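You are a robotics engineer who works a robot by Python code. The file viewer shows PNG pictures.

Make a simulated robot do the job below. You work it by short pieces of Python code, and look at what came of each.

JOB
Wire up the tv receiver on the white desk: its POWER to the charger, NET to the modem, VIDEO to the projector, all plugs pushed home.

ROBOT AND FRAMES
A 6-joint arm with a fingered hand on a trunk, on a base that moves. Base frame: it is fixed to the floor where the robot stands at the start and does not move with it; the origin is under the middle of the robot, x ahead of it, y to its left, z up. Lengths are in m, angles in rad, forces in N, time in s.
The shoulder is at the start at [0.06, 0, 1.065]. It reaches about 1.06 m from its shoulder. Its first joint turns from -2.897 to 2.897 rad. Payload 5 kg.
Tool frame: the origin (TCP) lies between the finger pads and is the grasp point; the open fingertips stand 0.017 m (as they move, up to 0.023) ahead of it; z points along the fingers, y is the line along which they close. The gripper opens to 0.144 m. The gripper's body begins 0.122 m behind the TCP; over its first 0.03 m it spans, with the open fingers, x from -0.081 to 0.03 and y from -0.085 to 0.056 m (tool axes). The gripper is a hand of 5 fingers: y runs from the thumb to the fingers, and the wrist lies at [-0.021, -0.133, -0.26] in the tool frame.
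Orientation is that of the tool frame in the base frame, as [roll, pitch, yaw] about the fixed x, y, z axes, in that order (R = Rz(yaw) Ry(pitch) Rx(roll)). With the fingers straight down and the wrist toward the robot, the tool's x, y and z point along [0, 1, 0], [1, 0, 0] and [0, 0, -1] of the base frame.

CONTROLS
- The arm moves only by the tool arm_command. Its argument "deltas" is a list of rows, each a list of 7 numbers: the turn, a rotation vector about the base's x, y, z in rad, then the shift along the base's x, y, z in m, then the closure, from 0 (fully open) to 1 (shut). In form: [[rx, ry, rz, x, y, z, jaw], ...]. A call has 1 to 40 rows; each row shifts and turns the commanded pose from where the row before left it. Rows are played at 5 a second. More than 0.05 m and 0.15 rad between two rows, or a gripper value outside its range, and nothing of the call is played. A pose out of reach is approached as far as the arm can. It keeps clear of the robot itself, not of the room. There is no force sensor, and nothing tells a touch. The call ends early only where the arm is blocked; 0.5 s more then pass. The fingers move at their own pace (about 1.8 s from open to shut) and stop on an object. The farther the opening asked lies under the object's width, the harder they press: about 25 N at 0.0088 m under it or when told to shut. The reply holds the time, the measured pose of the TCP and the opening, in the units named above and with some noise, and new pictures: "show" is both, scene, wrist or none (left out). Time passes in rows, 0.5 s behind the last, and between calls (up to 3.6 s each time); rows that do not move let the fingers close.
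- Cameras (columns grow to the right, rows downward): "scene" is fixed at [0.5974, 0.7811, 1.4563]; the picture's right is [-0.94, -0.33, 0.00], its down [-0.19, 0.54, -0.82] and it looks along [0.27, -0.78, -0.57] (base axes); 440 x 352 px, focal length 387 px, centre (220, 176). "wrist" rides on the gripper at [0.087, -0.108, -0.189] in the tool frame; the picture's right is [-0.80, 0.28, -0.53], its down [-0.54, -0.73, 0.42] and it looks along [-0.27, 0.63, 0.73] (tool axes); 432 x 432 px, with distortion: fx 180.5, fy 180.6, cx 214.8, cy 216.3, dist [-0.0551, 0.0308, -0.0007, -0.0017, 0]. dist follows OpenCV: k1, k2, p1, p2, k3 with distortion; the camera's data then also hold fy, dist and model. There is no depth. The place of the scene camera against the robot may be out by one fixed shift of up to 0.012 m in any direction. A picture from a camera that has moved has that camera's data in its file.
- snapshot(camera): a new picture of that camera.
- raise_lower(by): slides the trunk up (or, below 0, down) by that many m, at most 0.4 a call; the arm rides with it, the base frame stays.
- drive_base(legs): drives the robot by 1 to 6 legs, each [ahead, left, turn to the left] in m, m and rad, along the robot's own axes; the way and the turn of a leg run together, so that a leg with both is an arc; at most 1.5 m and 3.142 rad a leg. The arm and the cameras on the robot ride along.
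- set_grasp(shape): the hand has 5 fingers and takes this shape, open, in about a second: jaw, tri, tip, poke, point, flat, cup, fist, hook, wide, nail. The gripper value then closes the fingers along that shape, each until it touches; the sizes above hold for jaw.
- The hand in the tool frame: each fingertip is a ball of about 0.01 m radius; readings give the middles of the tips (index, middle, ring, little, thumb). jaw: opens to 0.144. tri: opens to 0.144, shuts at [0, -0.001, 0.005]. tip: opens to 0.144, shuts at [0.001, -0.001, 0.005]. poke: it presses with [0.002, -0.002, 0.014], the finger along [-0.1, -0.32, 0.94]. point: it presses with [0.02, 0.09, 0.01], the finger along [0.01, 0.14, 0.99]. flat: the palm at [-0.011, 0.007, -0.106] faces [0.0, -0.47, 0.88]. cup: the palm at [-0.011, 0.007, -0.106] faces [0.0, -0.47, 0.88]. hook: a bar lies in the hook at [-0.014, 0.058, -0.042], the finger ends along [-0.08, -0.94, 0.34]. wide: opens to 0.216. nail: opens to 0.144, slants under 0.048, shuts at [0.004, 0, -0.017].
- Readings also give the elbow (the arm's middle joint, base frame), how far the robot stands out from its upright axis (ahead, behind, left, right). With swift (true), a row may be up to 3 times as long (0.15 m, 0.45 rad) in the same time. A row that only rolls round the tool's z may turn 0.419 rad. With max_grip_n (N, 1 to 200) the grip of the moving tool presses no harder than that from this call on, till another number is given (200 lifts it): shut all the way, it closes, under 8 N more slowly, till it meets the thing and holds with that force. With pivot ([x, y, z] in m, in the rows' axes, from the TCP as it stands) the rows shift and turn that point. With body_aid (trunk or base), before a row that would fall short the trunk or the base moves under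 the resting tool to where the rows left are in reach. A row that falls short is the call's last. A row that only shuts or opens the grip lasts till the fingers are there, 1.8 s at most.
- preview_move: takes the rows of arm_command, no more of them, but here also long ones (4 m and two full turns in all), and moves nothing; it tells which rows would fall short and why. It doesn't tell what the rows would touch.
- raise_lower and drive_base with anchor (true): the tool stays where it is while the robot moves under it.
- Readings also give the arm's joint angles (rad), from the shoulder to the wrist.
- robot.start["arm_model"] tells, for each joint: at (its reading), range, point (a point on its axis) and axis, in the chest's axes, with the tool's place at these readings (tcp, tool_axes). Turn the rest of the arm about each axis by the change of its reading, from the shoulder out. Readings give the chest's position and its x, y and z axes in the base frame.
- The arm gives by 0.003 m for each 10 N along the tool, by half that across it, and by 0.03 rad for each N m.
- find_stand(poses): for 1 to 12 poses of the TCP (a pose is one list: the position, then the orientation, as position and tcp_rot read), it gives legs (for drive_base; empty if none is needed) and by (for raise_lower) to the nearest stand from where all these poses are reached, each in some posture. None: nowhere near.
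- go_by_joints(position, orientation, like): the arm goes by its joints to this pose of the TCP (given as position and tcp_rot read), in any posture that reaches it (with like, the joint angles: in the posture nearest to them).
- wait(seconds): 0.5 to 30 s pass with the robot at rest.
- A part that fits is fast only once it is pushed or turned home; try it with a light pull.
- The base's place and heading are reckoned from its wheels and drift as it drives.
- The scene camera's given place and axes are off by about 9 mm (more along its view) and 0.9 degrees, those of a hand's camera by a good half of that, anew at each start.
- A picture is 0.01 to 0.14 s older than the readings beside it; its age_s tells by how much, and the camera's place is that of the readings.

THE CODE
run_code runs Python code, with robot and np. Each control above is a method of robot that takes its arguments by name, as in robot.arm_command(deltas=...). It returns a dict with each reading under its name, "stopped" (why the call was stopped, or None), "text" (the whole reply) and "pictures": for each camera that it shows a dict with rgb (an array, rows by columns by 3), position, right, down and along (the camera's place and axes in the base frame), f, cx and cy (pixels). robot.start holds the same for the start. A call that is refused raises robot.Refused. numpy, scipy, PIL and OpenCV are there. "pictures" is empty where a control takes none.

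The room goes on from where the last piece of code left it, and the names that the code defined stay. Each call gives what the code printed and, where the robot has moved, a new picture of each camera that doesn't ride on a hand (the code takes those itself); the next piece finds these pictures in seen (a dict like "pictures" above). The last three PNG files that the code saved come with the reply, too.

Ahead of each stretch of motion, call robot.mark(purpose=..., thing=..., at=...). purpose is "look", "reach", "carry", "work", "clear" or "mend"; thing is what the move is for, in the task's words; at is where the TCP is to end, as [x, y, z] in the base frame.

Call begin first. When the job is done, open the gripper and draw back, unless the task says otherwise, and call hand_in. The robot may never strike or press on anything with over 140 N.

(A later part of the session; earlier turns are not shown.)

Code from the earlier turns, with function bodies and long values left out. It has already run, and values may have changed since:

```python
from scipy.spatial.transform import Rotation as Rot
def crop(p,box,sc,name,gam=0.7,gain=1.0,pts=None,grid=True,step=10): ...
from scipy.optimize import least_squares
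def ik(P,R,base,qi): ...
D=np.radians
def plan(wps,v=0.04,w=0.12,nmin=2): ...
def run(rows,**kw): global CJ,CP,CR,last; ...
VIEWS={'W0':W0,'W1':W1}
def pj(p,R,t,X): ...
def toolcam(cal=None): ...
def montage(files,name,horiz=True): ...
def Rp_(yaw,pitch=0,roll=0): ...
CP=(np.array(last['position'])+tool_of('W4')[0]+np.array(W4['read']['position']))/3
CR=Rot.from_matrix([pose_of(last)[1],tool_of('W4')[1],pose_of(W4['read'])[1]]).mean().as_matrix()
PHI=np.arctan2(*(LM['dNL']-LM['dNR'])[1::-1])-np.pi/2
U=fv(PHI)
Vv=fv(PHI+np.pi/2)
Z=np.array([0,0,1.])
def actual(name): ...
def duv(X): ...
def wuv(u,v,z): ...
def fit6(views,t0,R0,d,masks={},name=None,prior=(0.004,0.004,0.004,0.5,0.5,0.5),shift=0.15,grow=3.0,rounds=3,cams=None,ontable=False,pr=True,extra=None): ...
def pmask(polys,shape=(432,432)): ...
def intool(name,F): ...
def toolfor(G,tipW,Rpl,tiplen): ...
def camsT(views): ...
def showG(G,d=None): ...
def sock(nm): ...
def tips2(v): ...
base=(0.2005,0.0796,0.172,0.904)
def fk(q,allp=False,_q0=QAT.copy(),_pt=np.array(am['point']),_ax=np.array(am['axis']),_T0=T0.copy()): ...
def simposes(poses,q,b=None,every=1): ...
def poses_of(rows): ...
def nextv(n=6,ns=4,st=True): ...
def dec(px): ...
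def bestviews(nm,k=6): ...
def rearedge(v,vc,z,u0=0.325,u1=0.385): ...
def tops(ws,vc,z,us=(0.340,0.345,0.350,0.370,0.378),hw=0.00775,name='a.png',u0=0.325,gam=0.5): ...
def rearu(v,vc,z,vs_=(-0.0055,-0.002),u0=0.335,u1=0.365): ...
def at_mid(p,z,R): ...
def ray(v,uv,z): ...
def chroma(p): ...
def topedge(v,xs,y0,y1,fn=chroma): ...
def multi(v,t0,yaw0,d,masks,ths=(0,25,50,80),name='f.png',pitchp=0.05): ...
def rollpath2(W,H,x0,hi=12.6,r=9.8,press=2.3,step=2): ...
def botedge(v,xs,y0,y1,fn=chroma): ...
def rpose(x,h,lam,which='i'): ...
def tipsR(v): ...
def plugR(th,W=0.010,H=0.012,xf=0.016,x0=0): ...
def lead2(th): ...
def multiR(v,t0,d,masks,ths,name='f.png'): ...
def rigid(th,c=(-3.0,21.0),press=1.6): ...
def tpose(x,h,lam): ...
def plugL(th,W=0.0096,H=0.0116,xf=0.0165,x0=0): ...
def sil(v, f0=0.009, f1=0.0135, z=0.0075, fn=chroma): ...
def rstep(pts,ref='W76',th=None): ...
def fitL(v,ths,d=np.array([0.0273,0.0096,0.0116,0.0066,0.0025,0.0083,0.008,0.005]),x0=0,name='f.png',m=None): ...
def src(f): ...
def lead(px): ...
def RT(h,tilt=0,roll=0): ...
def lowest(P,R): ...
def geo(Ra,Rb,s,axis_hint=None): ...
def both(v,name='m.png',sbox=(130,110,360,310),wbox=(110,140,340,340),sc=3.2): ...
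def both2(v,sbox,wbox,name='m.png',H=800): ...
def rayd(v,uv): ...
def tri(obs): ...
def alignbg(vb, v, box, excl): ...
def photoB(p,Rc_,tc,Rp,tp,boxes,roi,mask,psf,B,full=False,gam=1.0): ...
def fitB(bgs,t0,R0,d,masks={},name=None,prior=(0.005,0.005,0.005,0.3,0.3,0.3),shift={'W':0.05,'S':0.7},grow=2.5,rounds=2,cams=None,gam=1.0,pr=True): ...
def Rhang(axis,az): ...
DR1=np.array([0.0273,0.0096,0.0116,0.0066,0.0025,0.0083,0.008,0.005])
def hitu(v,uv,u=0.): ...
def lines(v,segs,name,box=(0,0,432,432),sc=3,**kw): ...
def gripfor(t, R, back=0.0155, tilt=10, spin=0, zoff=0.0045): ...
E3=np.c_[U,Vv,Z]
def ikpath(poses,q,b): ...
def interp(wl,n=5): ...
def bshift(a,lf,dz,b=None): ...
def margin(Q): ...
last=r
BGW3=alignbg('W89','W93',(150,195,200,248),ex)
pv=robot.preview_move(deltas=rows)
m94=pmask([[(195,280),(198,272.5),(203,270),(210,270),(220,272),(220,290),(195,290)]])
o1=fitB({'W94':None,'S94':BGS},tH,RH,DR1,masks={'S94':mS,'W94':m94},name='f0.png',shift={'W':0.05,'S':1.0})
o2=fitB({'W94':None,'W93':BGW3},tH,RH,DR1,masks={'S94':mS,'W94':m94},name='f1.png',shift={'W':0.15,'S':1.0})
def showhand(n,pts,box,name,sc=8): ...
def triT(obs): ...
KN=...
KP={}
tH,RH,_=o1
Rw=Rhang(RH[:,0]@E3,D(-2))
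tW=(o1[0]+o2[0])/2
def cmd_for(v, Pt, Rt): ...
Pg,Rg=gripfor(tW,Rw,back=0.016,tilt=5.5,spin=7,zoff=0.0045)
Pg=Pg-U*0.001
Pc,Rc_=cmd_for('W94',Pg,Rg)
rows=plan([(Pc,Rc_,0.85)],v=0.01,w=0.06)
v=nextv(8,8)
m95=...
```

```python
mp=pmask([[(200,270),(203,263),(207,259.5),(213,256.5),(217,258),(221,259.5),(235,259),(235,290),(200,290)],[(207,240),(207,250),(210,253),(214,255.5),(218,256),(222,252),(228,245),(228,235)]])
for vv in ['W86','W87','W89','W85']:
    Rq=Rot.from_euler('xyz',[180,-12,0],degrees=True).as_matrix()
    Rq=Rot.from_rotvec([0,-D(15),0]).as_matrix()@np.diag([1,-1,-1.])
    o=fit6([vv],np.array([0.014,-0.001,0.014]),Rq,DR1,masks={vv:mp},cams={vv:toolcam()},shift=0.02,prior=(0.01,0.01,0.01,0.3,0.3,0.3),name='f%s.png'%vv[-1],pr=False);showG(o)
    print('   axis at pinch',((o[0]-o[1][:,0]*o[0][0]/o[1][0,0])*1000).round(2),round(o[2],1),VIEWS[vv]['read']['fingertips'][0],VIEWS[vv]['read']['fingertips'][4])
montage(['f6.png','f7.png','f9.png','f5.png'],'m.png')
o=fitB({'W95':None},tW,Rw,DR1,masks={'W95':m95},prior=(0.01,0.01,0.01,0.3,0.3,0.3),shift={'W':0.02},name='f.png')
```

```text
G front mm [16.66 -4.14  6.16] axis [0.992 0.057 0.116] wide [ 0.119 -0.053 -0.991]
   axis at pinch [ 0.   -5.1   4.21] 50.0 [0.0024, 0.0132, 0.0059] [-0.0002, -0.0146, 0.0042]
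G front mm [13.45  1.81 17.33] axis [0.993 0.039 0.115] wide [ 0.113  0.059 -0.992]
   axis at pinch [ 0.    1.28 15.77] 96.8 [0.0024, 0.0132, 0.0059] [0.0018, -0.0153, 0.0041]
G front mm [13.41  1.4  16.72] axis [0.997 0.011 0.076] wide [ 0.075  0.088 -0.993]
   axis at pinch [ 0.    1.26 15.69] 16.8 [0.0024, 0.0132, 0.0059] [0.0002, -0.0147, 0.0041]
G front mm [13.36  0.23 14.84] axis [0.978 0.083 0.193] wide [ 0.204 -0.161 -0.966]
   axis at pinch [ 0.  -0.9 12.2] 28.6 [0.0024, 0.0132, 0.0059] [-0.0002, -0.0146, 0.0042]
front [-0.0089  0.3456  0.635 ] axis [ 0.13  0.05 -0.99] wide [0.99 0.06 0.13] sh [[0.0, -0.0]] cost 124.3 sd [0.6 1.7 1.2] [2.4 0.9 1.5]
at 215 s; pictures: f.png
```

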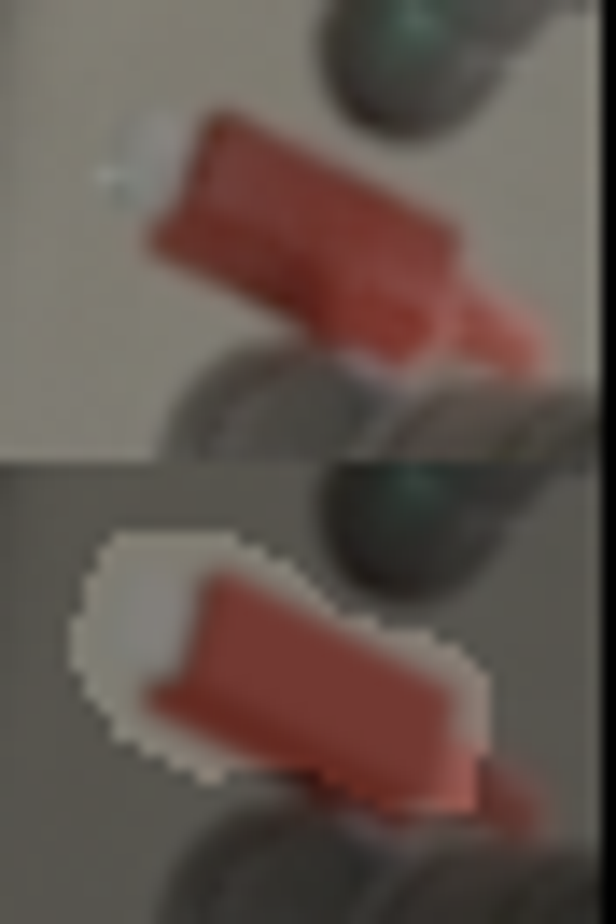

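```python
d=CR@np.array([-0.0008,0.0,0.003])
robot.mark(purpose='reach',thing='power lead plug',at=(CP+d).tolist())
run([[0,0,0,*(d/2),0.86],[0,0,0,*(d/2),0.875],[0,0,0,0,0,0,1.0]],max_grip_n=6)
v=nextv(8,6);both2(v,(280,225,330,275),(185,232,235,282))
```

```text
t 216.6 stop None pos [0.65   0.007  0.6511] err mm [ 2.5 -0.4  1.6] rot err [-0.0007 -0.      0.0025] open 0.0064
  idx [0.001, 0.0126, 0.0053] thumb [-0.0001, -0.0167, 0.0039] q [0.906, 1.023, 0.0, 2.334, 2.096, 2.452, 0.768] chest [0.1819, 0.3888, 0.9033]
at 217 s; pictures: scene, m.png
```

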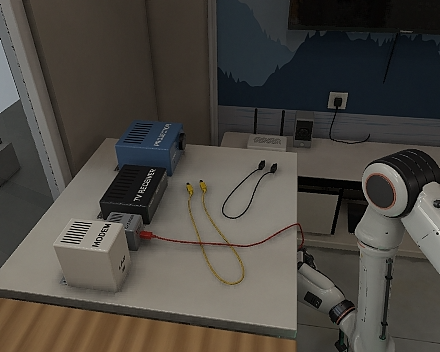

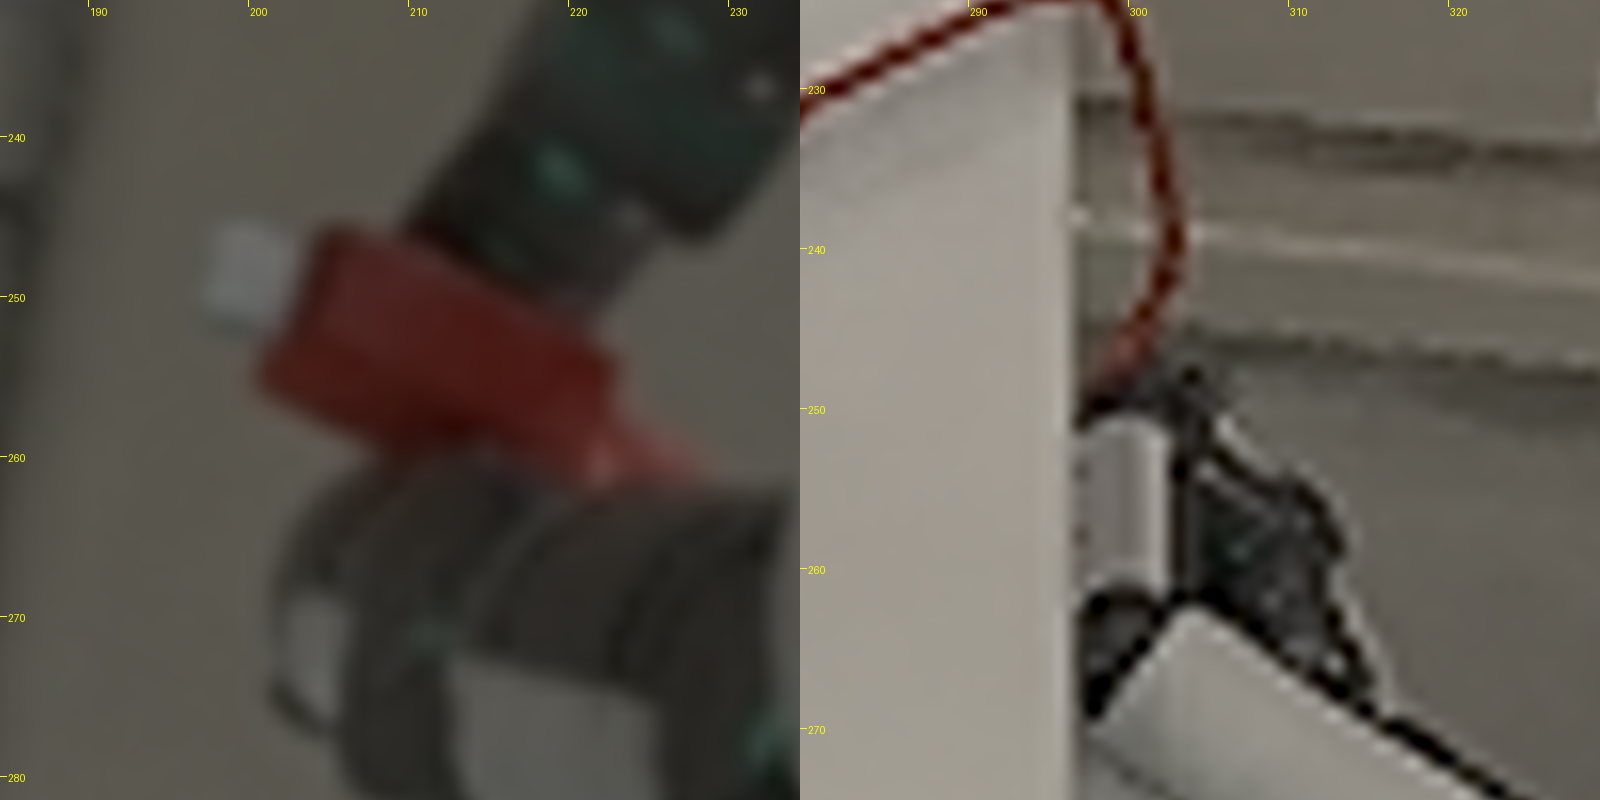

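```python
m96=pmask([[(200,270),(203,264),(207,260.5),(213,258),(217,259),(221,261),(235,260.5),(235,290),(200,290)],[(208,240),(208.5,245),(213,247.5),(218,250.5),(222,252.5),(225,250),(230,245),(228,235)]])
def fitT(vs,G0,d,masks,ymid=None,ysd=0.0003,name='f.png',prior=(0.005,0.005,0.005,0.2,0.2,0.2),shift=0.02):
    ex=None if ymid is None else (lambda t,R:[((t-R[:,0]*t[0]/R[0,0])[1]-ymid)/ysd])
    o=fit6(vs,G0[0],G0[1],d,masks=masks,cams=camsT(vs),shift=shift,prior=prior,name=name,pr=False,extra=ex);showG(o)
    print('   axis at pinch',((o[0]-o[1][:,0]*o[0][0]/o[1][0,0])*1000).round(2),'cost',round(o[2],1));return o[:2]
G0=(np.array([0.016,-0.002,0.003]),np.array([[1,0,0],[0,0,1],[0,-1,0.]]))
print(np.linalg.det(G0[1]))
G96=fitT(['W96'],G0,DR1,{'W96':m96},-0.002,name='a.png');Gq=fitT(['W96'],G0,DR1,{'W96':m96},None,name='b.png');montage(['a.png','b.png'],'m.png')
```

```text
1.0
G front mm [20.84 -3.04 -1.15] axis [ 0.991 -0.063  0.117] wide [0.047 0.989 0.138]
   axis at pinch [ 0.   -1.71 -3.6 ] cost 57.7
G front mm [17.44  1.64  7.26] axis [ 0.976 -0.02   0.219] wide [-0.012  0.989  0.145]
   axis at pinch [0.   2.   3.34] cost 51.4
at 217 s; pictures: m.png
```

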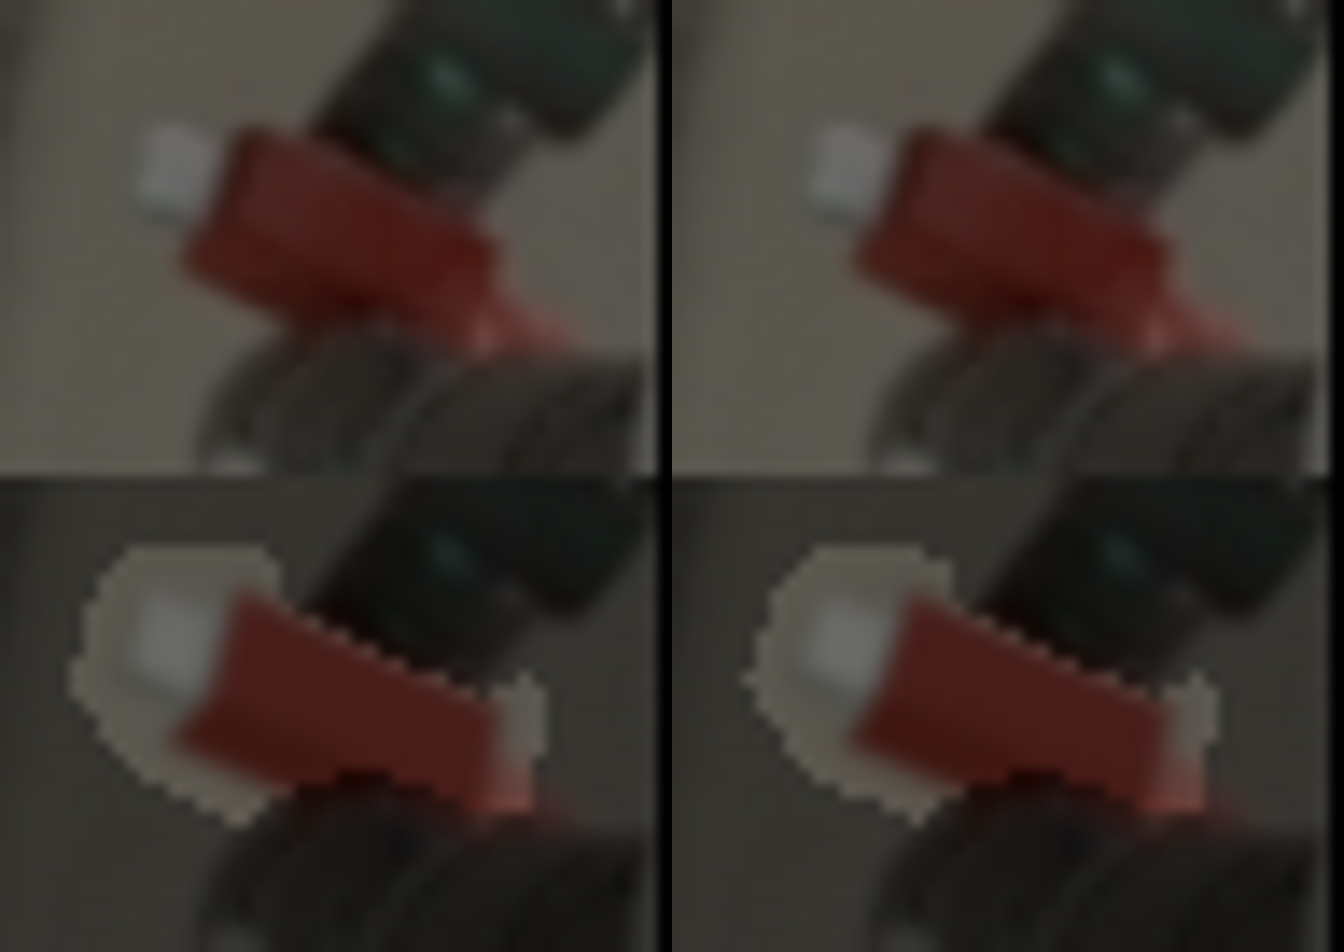

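```python
Pa,Ra_=actual('W95');Pb,Rb_=actual('W96');print('hand moved in tool',((Pb-Pa)@Ra_*1000).round(1))
d=CR@np.array([0.0035,-0.0035,-0.0075])
robot.mark(purpose='mend',thing='power lead plug',at=(CP+d).tolist())
run([[0,0,0,0,0,0,0.87],[0,0,0,*(d/2),0.87],[0,0,0,*(d/2),0.87]])
v=nextv(8,6);both2(v,(280,225,330,275),(185,232,235,282))
Pc_,_=actual(v);print('hand moved in tool',((Pc_-Pb)@Ra_*1000).round(1))
```

```text
hand moved in tool [-0.6 -1.4  3.8]
t 218.4 stop None pos [0.6416 0.0125 0.6452] err mm [-1.1 -1.3 -0.2] rot err [0.001  0.0005 0.0027] open 0.0186
  idx [0.001, 0.0194, 0.0057] thumb [-0.0003, -0.0209, 0.0042] q [0.902, 1.04, 0.0, 2.344, 2.056, 2.508, 0.724] chest [0.1819, 0.3889, 0.9033]
hand moved in tool [ 3.1 -4.2 -8.5]
at 218 s; pictures: scene, m.png
```

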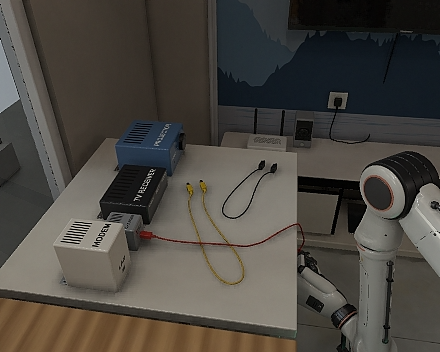

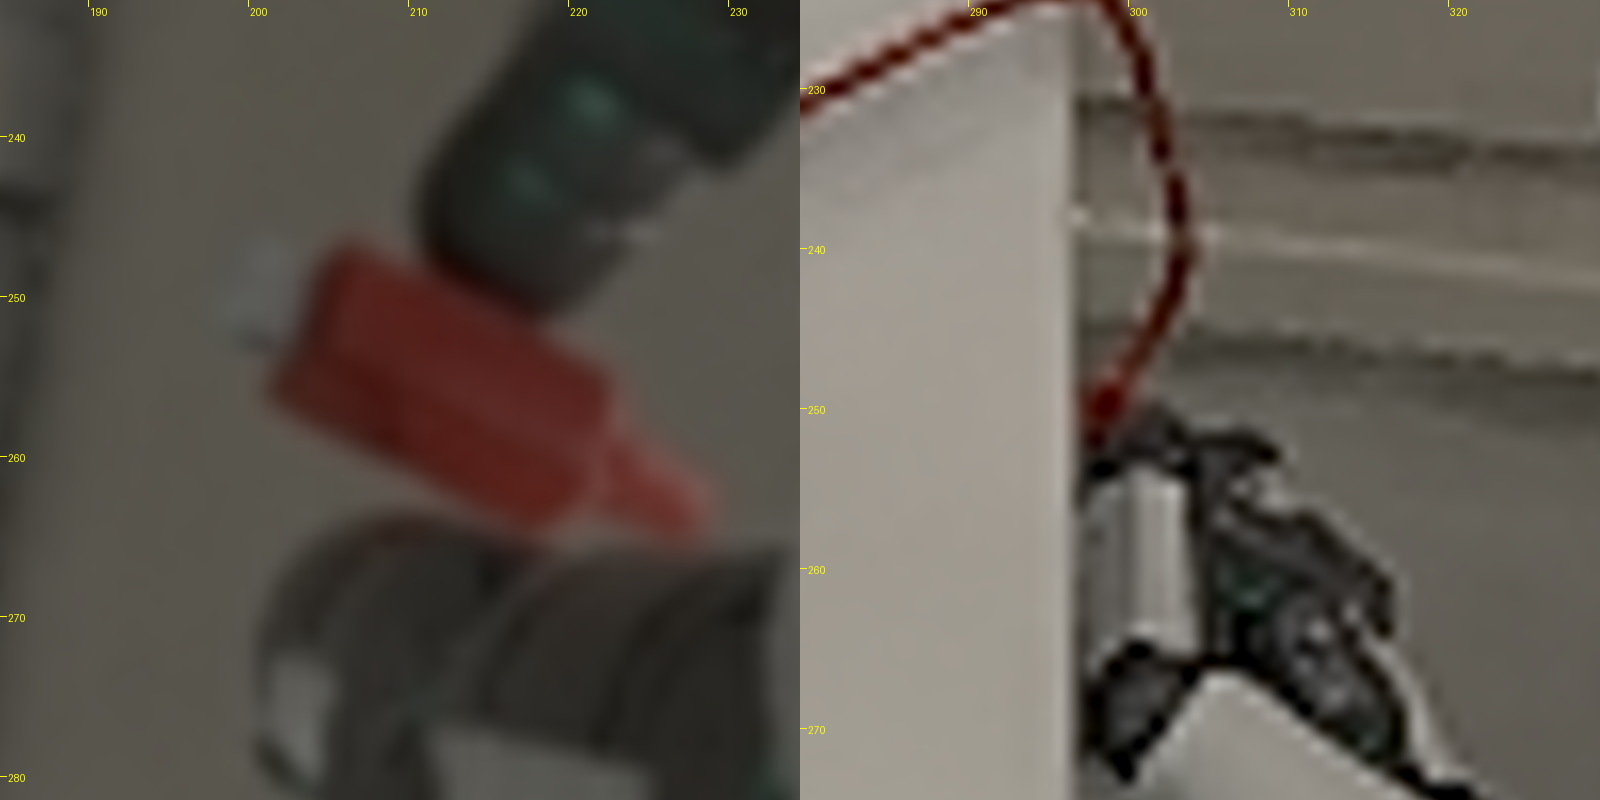

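```python
m97=pmask([[(199,272),(201,265),(205,263),(211,262),(216,264.5),(235,264.5),(235,290),(197,290)],[(209,238),(210,246),(213,249),(218,252.5),(223,250),(228,243),(228,235)]])
G97=fitT(['W97'],G96,DR1,{'W97':m97},0.002,name='a.png',prior=(0.01,0.01,0.01,0.2,0.2,0.2));Gq=fitT(['W97'],G96,DR1,{'W97':m97},None,name='b.png',prior=(0.01,0.01,0.01,0.2,0.2,0.2))
robot.mark(purpose='reach',thing='power lead plug',at=CP.tolist())
run([[0,0,0,0,0,0,1.0]],max_grip_n=6)
v=nextv(8,6);both2(v,(280,225,330,275),(185,232,235,282))
```

```text
G front mm [15.84  0.56  5.65] axis [ 0.993 -0.093 -0.068] wide [0.099 0.991 0.095]
   axis at pinch [0.   2.04 6.73] cost 72.2
G front mm [13.06  4.26 12.44] axis [ 0.998 -0.067 -0.01 ] wide [0.068 0.989 0.129]
   axis at pinch [ 0.    5.14 12.57] cost 69.9
t 219.5 stop None pos [0.6418 0.0123 0.6454] err mm [-0.9 -1.5 -0. ] rot err [-0.0007 -0.      0.0025] open 0.0066
  idx [0.0005, 0.0134, 0.0068] thumb [0.0003, -0.0163, 0.005] q [0.902, 1.042, 0.0, 2.344, 2.056, 2.508, 0.723] chest [0.1819, 0.3889, 0.9033]
at 220 s; pictures: scene, m.png
```

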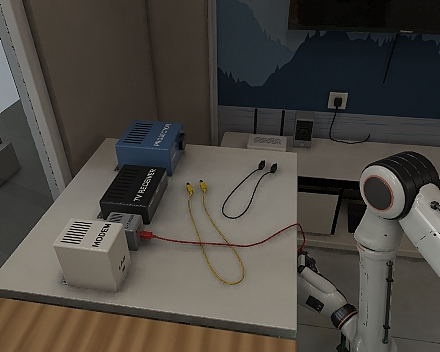

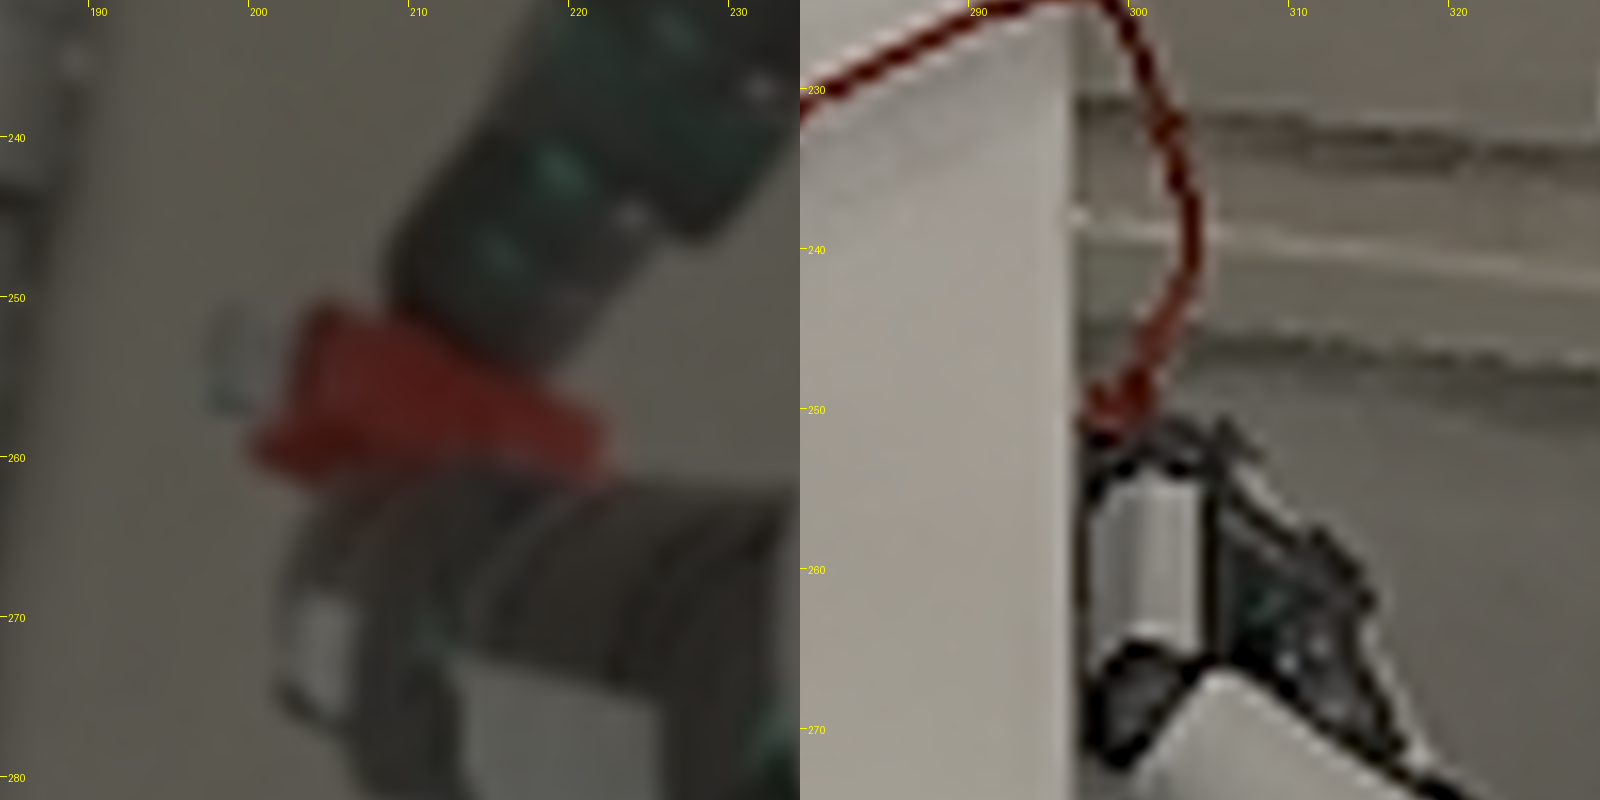

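```python
m98=pmask([[(200,270),(203,263.5),(207,260.5),(213,258.5),(217,259),(221,261),(235,260.5),(235,290),(200,290)],[(207,240),(207.5,250),(212,253.5),(217,256),(221,254.5),(225,250),(230,245),(228,235)]])
G98=fitT(['W98'],(np.array([0.015,-0.002,0.008]),G0[1]),DR1,{'W98':m98},-0.0014,name='a.png');Gq=fitT(['W98'],G98,DR1,{'W98':m98},None,name='b.png');montage(['a.png','b.png'],'m.png')
for vv in ['W95','W97','W98','W85']:
    t=np.array(VIEWS[vv]['read']['fingertips'])[[0,4]];crop(VIEWS[vv],(190,230,235,282),10,'c%s.png'%vv,gam=0.6,gain=1.5,step=5,pts=np.vstack([pj(VIEWS[vv],*toolcam(),t)]+[pj(VIEWS[vv],*toolcam(),a+0.0095*np.array([np.cos(s)*toolcam()[0][:,0]+np.sin(s)*toolcam()[0][:,1] for s in np.linspace(0,6.28,20)])) for a in t]))
montage(['cW95.png','cW97.png','cW98.png','cW85.png'],'m2.png')
```

```text
G front mm [13.56 -3.31  8.94] axis [ 0.99  -0.141 -0.025] wide [0.143 0.981 0.131]
   axis at pinch [ 0.   -1.38  9.29] cost 16.3
G front mm [12.89 -2.45 10.61] axis [ 0.99  -0.139 -0.014] wide [0.14  0.979 0.151]
   axis at pinch [ 0.   -0.63 10.79] cost 15.5
at 220 s; pictures: m.png, m2.png
```

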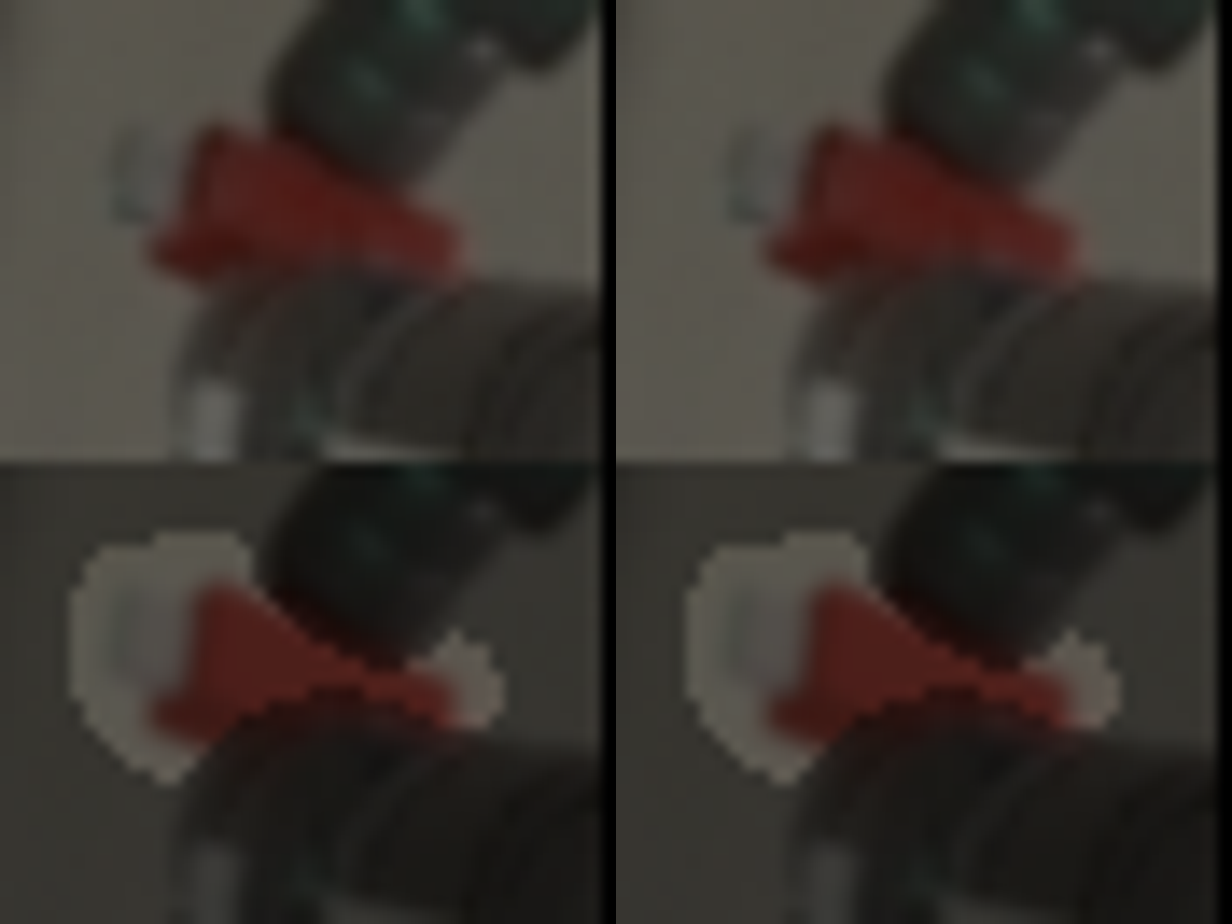

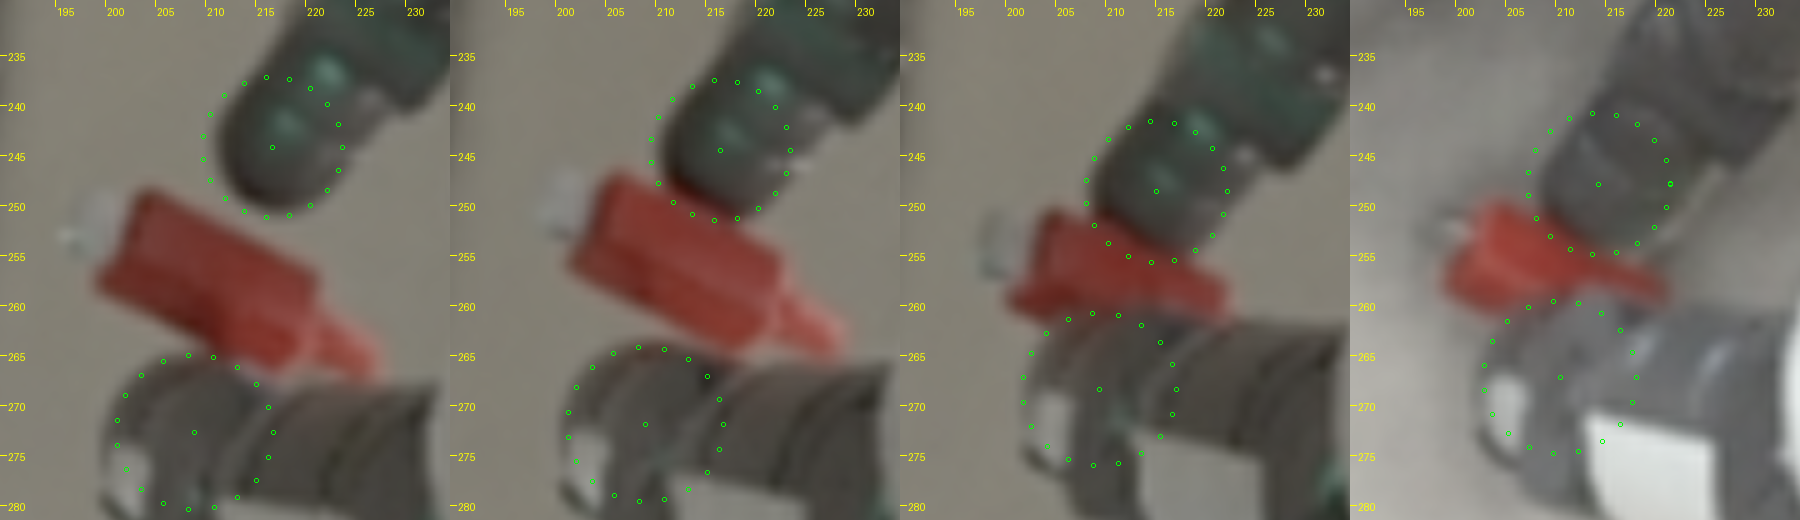

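```python
Pb,Rb_=actual('W98')
d=CR@np.array([-0.0032,0.0032,0.0026])
robot.mark(purpose='mend',thing='power lead plug',at=(CP+d).tolist())
run([[0,0,0,0,0,0,0.875],[0,0,0,*(d/2),0.875],[0,0,0,*(d/2),0.875]])
v=nextv(8,0);Pc_,_=actual(v);print('hand moved in tool',((Pc_-Pb)@Rb_*1000).round(1))
G99=fitT([v],G97,DR1,{v:m97},-0.0014,name='a.png',prior=(0.01,0.01,0.01,0.2,0.2,0.2));crop(VIEWS[v],(185,232,235,282),16,'b.png',gam=0.6,gain=1.3,step=5);montage(['a.png','b.png'],'m.png')
```

```text
t 221.3 stop None pos [0.6473 0.011  0.6492] err mm [ 1.4 -1.1 -0. ] rot err [-0.0007 -0.      0.0025] open 0.0174
  idx [0.001, 0.0191, 0.0064] thumb [0.0004, -0.021, 0.0036] q [0.897, 1.025, 0.0, 2.344, 2.089, 2.477, 0.752] chest [0.1819, 0.3889, 0.9033]
hand moved in tool [-4.8  4.2  2.7]
G front mm [17.15 -5.51 -0.4 ] axis [ 0.913 -0.224 -0.341] wide [ 0.18   0.971 -0.156]
   axis at pinch [ 0.   -1.31  6.01] cost 114.4
at 221 s; pictures: scene, m.png
```

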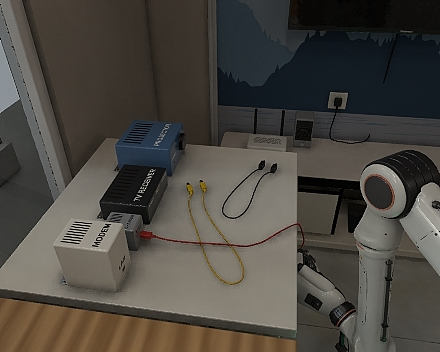

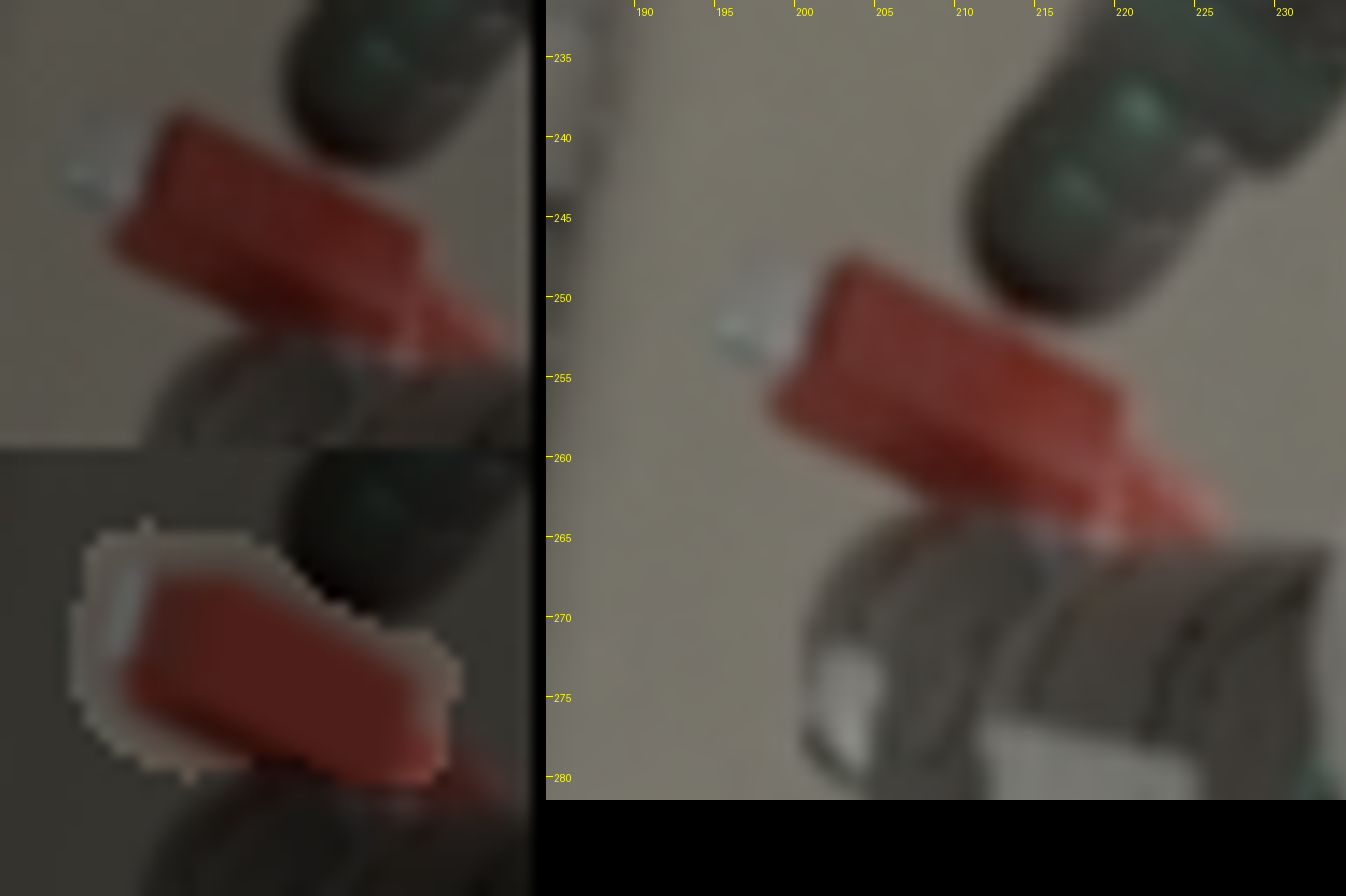

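```python
robot.mark(purpose='reach',thing='power lead plug',at=CP.tolist())
run([[0,0,0,0,0,0,1.0]],max_grip_n=8)
v=nextv(8,0);print(v)
m100=pmask([[(200,270),(203,263.5),(207,260.5),(213,258.5),(217,259),(221,261),(235,260.5),(235,290),(200,290)],[(207,240),(207.5,248),(212,251.5),(217,254),(221,253.5),(225,250),(230,245),(228,235)]])
G100=fitT([v],(np.array([0.018,-0.002,0.006]),G0[1]),DR1,{v:m100},-0.0014,name='a.png');crop(VIEWS[v],(185,232,235,282),16,'b.png',gam=0.6,gain=1.3,step=5);montage(['a.png','b.png'],'m.png')
```

```text
t 222.6 stop None pos [0.6471 0.0111 0.649 ] err mm [ 1.2 -1.  -0.2] rot err [-0.0007 -0.      0.0025] open 0.0105
  idx [0.0021, 0.0131, 0.0062] thumb [0.0, -0.0161, 0.0039] q [0.897, 1.026, 0.0, 2.344, 2.087, 2.477, 0.75] chest [0.1819, 0.3889, 0.9033]
W100
G front mm [19.26 -2.66  4.41] axis [ 0.997 -0.073  0.01 ] wide [0.071 0.99  0.124]
   axis at pinch [ 0.   -1.25  4.22] cost 25.1
at 223 s; pictures: scene, m.png
```

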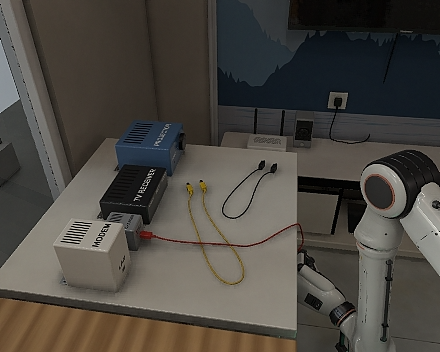

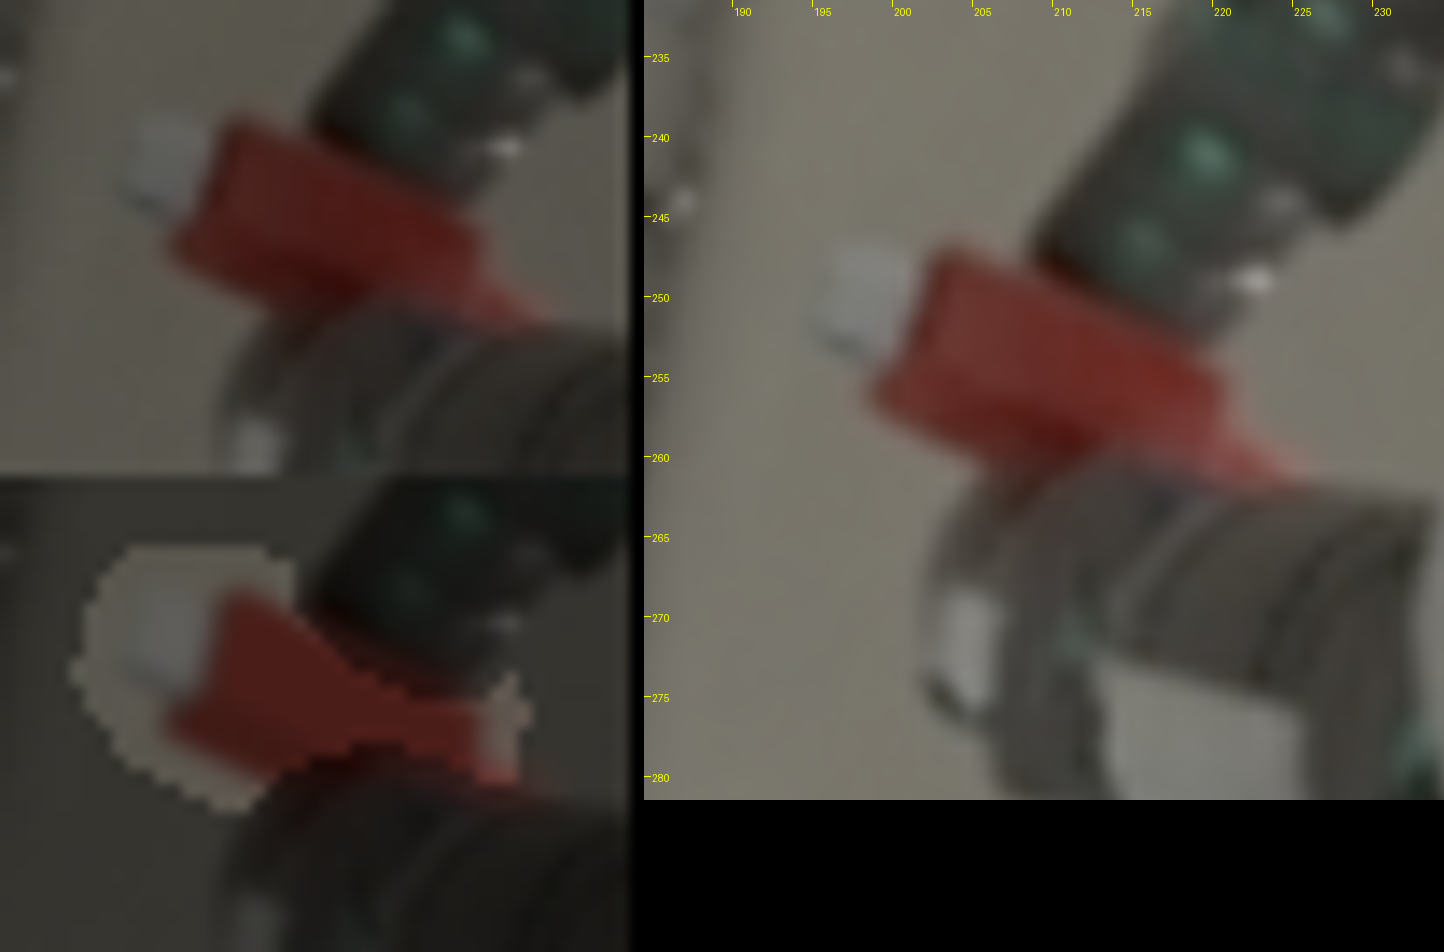

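```python
print(src(fk)[:700])
def fkw(q,b=None):
    b=b or base;Rb=Rot.from_euler('z',b[2]).as_matrix();T=fk(q);return Rb@T[:3,3]+[b[0],b[1],b[3]],Rb@T[:3,:3]
def posq(P,qw,q):
    def f(x):
        qq=np.r_[x[0],x[1],0,x[2],qw];return fkw(qq)[0]-P
    s=least_squares(f,np.array(q)[[0,1,3]]);qq=np.r_[s.x[0],s.x[1],0,s.x[2],qw];return qq,np.abs(s.fun).max()
HP=np.array([[0.011,0.026,0.016],[0.011,-0.026,0.014],[0.026,0,0.005],[0.025,0.062,-0.05],[0.034,0.062,-0.12],[-0.08,0.028,-0.055],[-0.082,0.04,-0.115],[-0.055,0.04,-0.036],[-0.055,0.058,-0.115],[-0.08,-0.03,-0.15],[0.03,-0.074,-0.07],[0.11,-0.13,-0.17],[0.11,-0.085,-0.17],[0.11,-0.108,-0.22],[0.04,-0.09,-0.3],[-0.08,-0.18,-0.26],[0.04,-0.18,-0.26]])
qa=np.array(last['joint angles']);G=G100
RPL=Rp_(PHI,0,D(-90));TL=0.0066
Rm=Rp_(PHI+D(12),0,D(-90+15));Pm,Rm_t=toolfor(G,sock('pow')-U*0.05-Vv*0.008+Z*0.018,Rm,TL)
qb,e=ik(Pm,Rm_t,base,[0.4,0.9,0,0.83,-0.96,1.25,1.06]);print(qb.round(2),e,duv(Pm))
PP=[(-0.045,0.358,0.66,0.06),(-0.075,0.35,0.72,0.22),(-0.06,0.34,0.81,0.42),(0.03,0.31,0.865,0.6),(0.14,0.30,0.87,0.76),(0.235,0.335,0.845,0.9)]
q=qa;wps=[]
for u,vv,z,s in PP:
    qw=qa[4:]+(qb[4:]-qa[4:])*s;q,e=posq(wuv(u,vv,z),qw,q);P,R=fkw(q);wps.append((P,R,1.0))
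    print((u,vv,z),q.round(2),round(e,4),'x',(R[:,0]@E3).round(2),'y',(R[:,1]@E3).round(2),'z',(R[:,2]@E3).round(2),lowest(P,R))
wps.append((Pm,Rm_t,1.0))
```

```text
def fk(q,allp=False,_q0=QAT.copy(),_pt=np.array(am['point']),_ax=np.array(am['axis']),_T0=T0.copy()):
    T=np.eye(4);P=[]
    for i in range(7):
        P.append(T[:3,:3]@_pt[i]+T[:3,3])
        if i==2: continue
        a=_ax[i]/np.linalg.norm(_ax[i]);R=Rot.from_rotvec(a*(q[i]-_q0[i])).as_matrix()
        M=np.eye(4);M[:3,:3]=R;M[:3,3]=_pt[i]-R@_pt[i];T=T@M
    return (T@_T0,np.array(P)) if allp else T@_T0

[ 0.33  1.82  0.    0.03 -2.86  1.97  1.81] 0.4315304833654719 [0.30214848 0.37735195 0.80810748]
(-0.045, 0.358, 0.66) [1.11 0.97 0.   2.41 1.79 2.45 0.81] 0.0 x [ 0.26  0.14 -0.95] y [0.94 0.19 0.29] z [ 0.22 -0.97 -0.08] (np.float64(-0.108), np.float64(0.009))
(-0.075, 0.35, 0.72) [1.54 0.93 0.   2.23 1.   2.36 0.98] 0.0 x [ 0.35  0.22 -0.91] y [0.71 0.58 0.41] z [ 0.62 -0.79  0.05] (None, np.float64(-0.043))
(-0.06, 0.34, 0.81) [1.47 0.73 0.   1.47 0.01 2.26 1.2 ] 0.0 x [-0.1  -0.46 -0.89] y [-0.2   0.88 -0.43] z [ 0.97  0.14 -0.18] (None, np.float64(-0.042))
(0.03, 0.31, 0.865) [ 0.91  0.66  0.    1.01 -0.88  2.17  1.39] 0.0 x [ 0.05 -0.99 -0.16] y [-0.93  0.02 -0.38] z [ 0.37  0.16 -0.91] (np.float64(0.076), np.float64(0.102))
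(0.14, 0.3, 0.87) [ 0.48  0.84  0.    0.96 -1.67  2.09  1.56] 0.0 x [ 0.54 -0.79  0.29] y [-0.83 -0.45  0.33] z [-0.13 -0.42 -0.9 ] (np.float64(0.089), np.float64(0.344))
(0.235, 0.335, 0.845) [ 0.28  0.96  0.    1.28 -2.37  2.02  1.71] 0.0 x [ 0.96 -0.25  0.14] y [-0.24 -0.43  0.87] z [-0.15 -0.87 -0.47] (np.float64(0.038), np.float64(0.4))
at 223 s; pictures: none, as the robot has not moved
```

```python
FL=np.diag([1,-1,-1.]);G=(G100[0],G100[1]@FL);showG(G)
Pm,Rm_t=toolfor(G,sock('pow')-U*0.05-Vv*0.008+Z*0.018,Rm,TL)
qb,e=ik(Pm,Rm_t,base,[0.4,0.9,0,0.83,-0.96,1.25,1.06]);print(qb.round(2),e,duv(Pm),(Rm_t.T@E3).round(2))
Pi,Ri=toolfor(G,sock('pow')+U*TL,RPL,TL);print('home',ik(Pi,Ri,base,qb),duv(Pi),(Ri.T@E3).round(2))
PP=[(-0.045,0.358,0.66,0.05),(-0.07,0.355,0.72,0.24),(-0.055,0.345,0.81,0.5),(0.03,0.325,0.86,0.7),(0.14,0.32,0.862,0.84),(0.235,0.345,0.84,0.94)]
q=qa;wps=[]
for u,vv,z,s in PP:
    qw=qa[4:]+(qb[4:]-qa[4:])*s;q,e=posq(wuv(u,vv,z),qw,q);P,R=fkw(q);wps.append((P,R,1.0))
    print((u,vv,z),q.round(2),round(e,4),'x',(R[:,0]@E3).round(2),'y',(R[:,1]@E3).round(2),'z',(R[:,2]@E3).round(2),lowest(P,R))
wps.append((Pm,Rm_t,1.0))
```

```text
G front mm [19.26 -2.66  4.41] axis [ 0.997 -0.073  0.01 ] wide [-0.071 -0.99  -0.124]
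[ 0.51  0.85  0.    0.85 -0.82  1.36  0.66] 3.2459100700557854e-08 [0.30290141 0.37380968 0.81612916] [[ 0.99  0.14 -0.  ]
 [ 0.13 -0.98 -0.14]
 [-0.02  0.14 -0.99]]
home (array([ 0.35160038,  1.03168581,  0.        ,  0.66316846, -1.20588048,  1.5085991 ,  1.0215766 ]), np.float64(6.371006498884731e-10)) [0.35855582 0.38828478 0.79846114] [[ 1.   -0.07  0.02]
 [-0.07 -0.99  0.12]
 [ 0.01 -0.12 -0.99]]
(-0.045, 0.358, 0.66) [1.04 0.96 0.   2.42 1.94 2.42 0.75] 0.0 x [ 0.17  0.06 -0.98] y [0.97 0.14 0.18] z [ 0.15 -0.99 -0.03] (np.float64(-0.121), np.float64(0.012))
(-0.07, 0.355, 0.72) [1.42 0.83 0.   2.42 1.39 2.21 0.73] 0.0 x [ 0.14 -0.04 -0.99] y [0.89 0.44 0.1 ] z [ 0.43 -0.9   0.1 ] (None, np.float64(-0.033))
(-0.055, 0.345, 0.81) [1.57 0.65 0.   1.93 0.63 1.92 0.7 ] 0.0 x [ 0.08 -0.71 -0.7 ] y [ 0.33  0.68 -0.65] z [ 0.94 -0.18  0.29] (None, np.float64(-0.03))
(0.03, 0.325, 0.86) [1.24 0.55 0.   1.39 0.05 1.7  0.68] 0.0 x [ 0.53 -0.85 -0.04] y [-0.3  -0.15 -0.94] z [ 0.79  0.51 -0.33] (np.float64(0.067), np.float64(0.055))
(0.14, 0.32, 0.862) [ 0.9   0.63  0.    1.09 -0.36  1.54  0.67] 0.0 x [ 0.87 -0.46  0.15] y [-0.28 -0.73 -0.62] z [ 0.4   0.5  -0.77] (np.float64(0.072), np.float64(0.205))
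(0.235, 0.345, 0.84) [ 0.66  0.75  0.    0.95 -0.65  1.43  0.66] 0.0 x [ 0.99 -0.09  0.09] y [-0.06 -0.95 -0.32] z [ 0.11  0.31 -0.94] (np.float64(0.055), np.float64(0.332))
at 223 s; pictures: none, as the robot has not moved
```

```python
wps[0]=wps[0][:3]+(0.014,)
ROWS=plan(wps,v=0.032,w=0.135);print(len(ROWS));PS=poses_of(ROWS)
for P,R in PS[:8]: print(duv(P).round(3),{k:duv(P+R@p)[[0,2]].round(3).tolist() for k,p in KP.items() if k in('lMCP','rMCP','rPIP','mPIP')},duv(P+R@np.array([0.012,0.05,-0.05]))[[0,2]].round(3))
Q,E=ikpath(PS,qa,base);print(margin(Q),E.max())
pv=robot.preview_move(deltas=ROWS);print(pv['text'][:300])
robot.mark(purpose='carry',thing='power lead plug to POWER',at=Pm.tolist())
run(ROWS[:18],max_grip_n=8)
v=nextv(3,3);both2(v,(130,110,380,310),(165,215,255,295),H=700)
```

```text
340
[-0.016  0.358  0.649] {'lMCP': [-0.013, 0.726], 'rPIP': [-0.001, 0.701], 'rMCP': [0.008, 0.708], 'mPIP': [0.012, 0.674]} [0.03  0.648]
[-0.017  0.358  0.649] {'lMCP': [-0.014, 0.726], 'rPIP': [-0.002, 0.702], 'rMCP': [0.006, 0.708], 'mPIP': [0.011, 0.674]} [0.029 0.648]
[-0.019  0.358  0.649] {'lMCP': [-0.016, 0.726], 'rPIP': [-0.003, 0.702], 'rMCP': [0.005, 0.709], 'mPIP': [0.009, 0.674]} [0.027 0.648]
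[-0.02   0.358  0.65 ] {'lMCP': [-0.017, 0.727], 'rPIP': [-0.005, 0.702], 'rMCP': [0.004, 0.709], 'mPIP': [0.008, 0.675]} [0.026 0.648]
[-0.021  0.358  0.65 ] {'lMCP': [-0.018, 0.727], 'rPIP': [-0.006, 0.702], 'rMCP': [0.002, 0.709], 'mPIP': [0.006, 0.675]} [0.024 0.649]
[-0.023  0.358  0.65 ] {'lMCP': [-0.02, 0.728], 'rPIP': [-0.008, 0.703], 'rMCP': [0.001, 0.71], 'mPIP': [0.005, 0.675]} [0.023 0.649]
[-0.024  0.358  0.65 ] {'lMCP': [-0.021, 0.728], 'rPIP': [-0.009, 0.703], 'rMCP': [-0.001, 0.71], 'mPIP': [0.003, 0.676]} [0.021 0.649]
[-0.026  0.358  0.651] {'lMCP': [-0.023, 0.729], 'rPIP': [-0.01, 0.703], 'rMCP': [-0.002, 0.711], 'mPIP': [0.002, 0.676]} [0.02 0.65]
[1.28 1.03 0.12 0.   0.39 0.  ] 0.4839591382608121
Traceback (most recent call last):
  File "code245", line 5, in <module>
    pv=robot.preview_move(deltas=ROWS);print(pv['text'][:300])
Refused: the rows must be a list of 1 to 40 entries
at 223 s; pictures: none, as the robot has not moved
```

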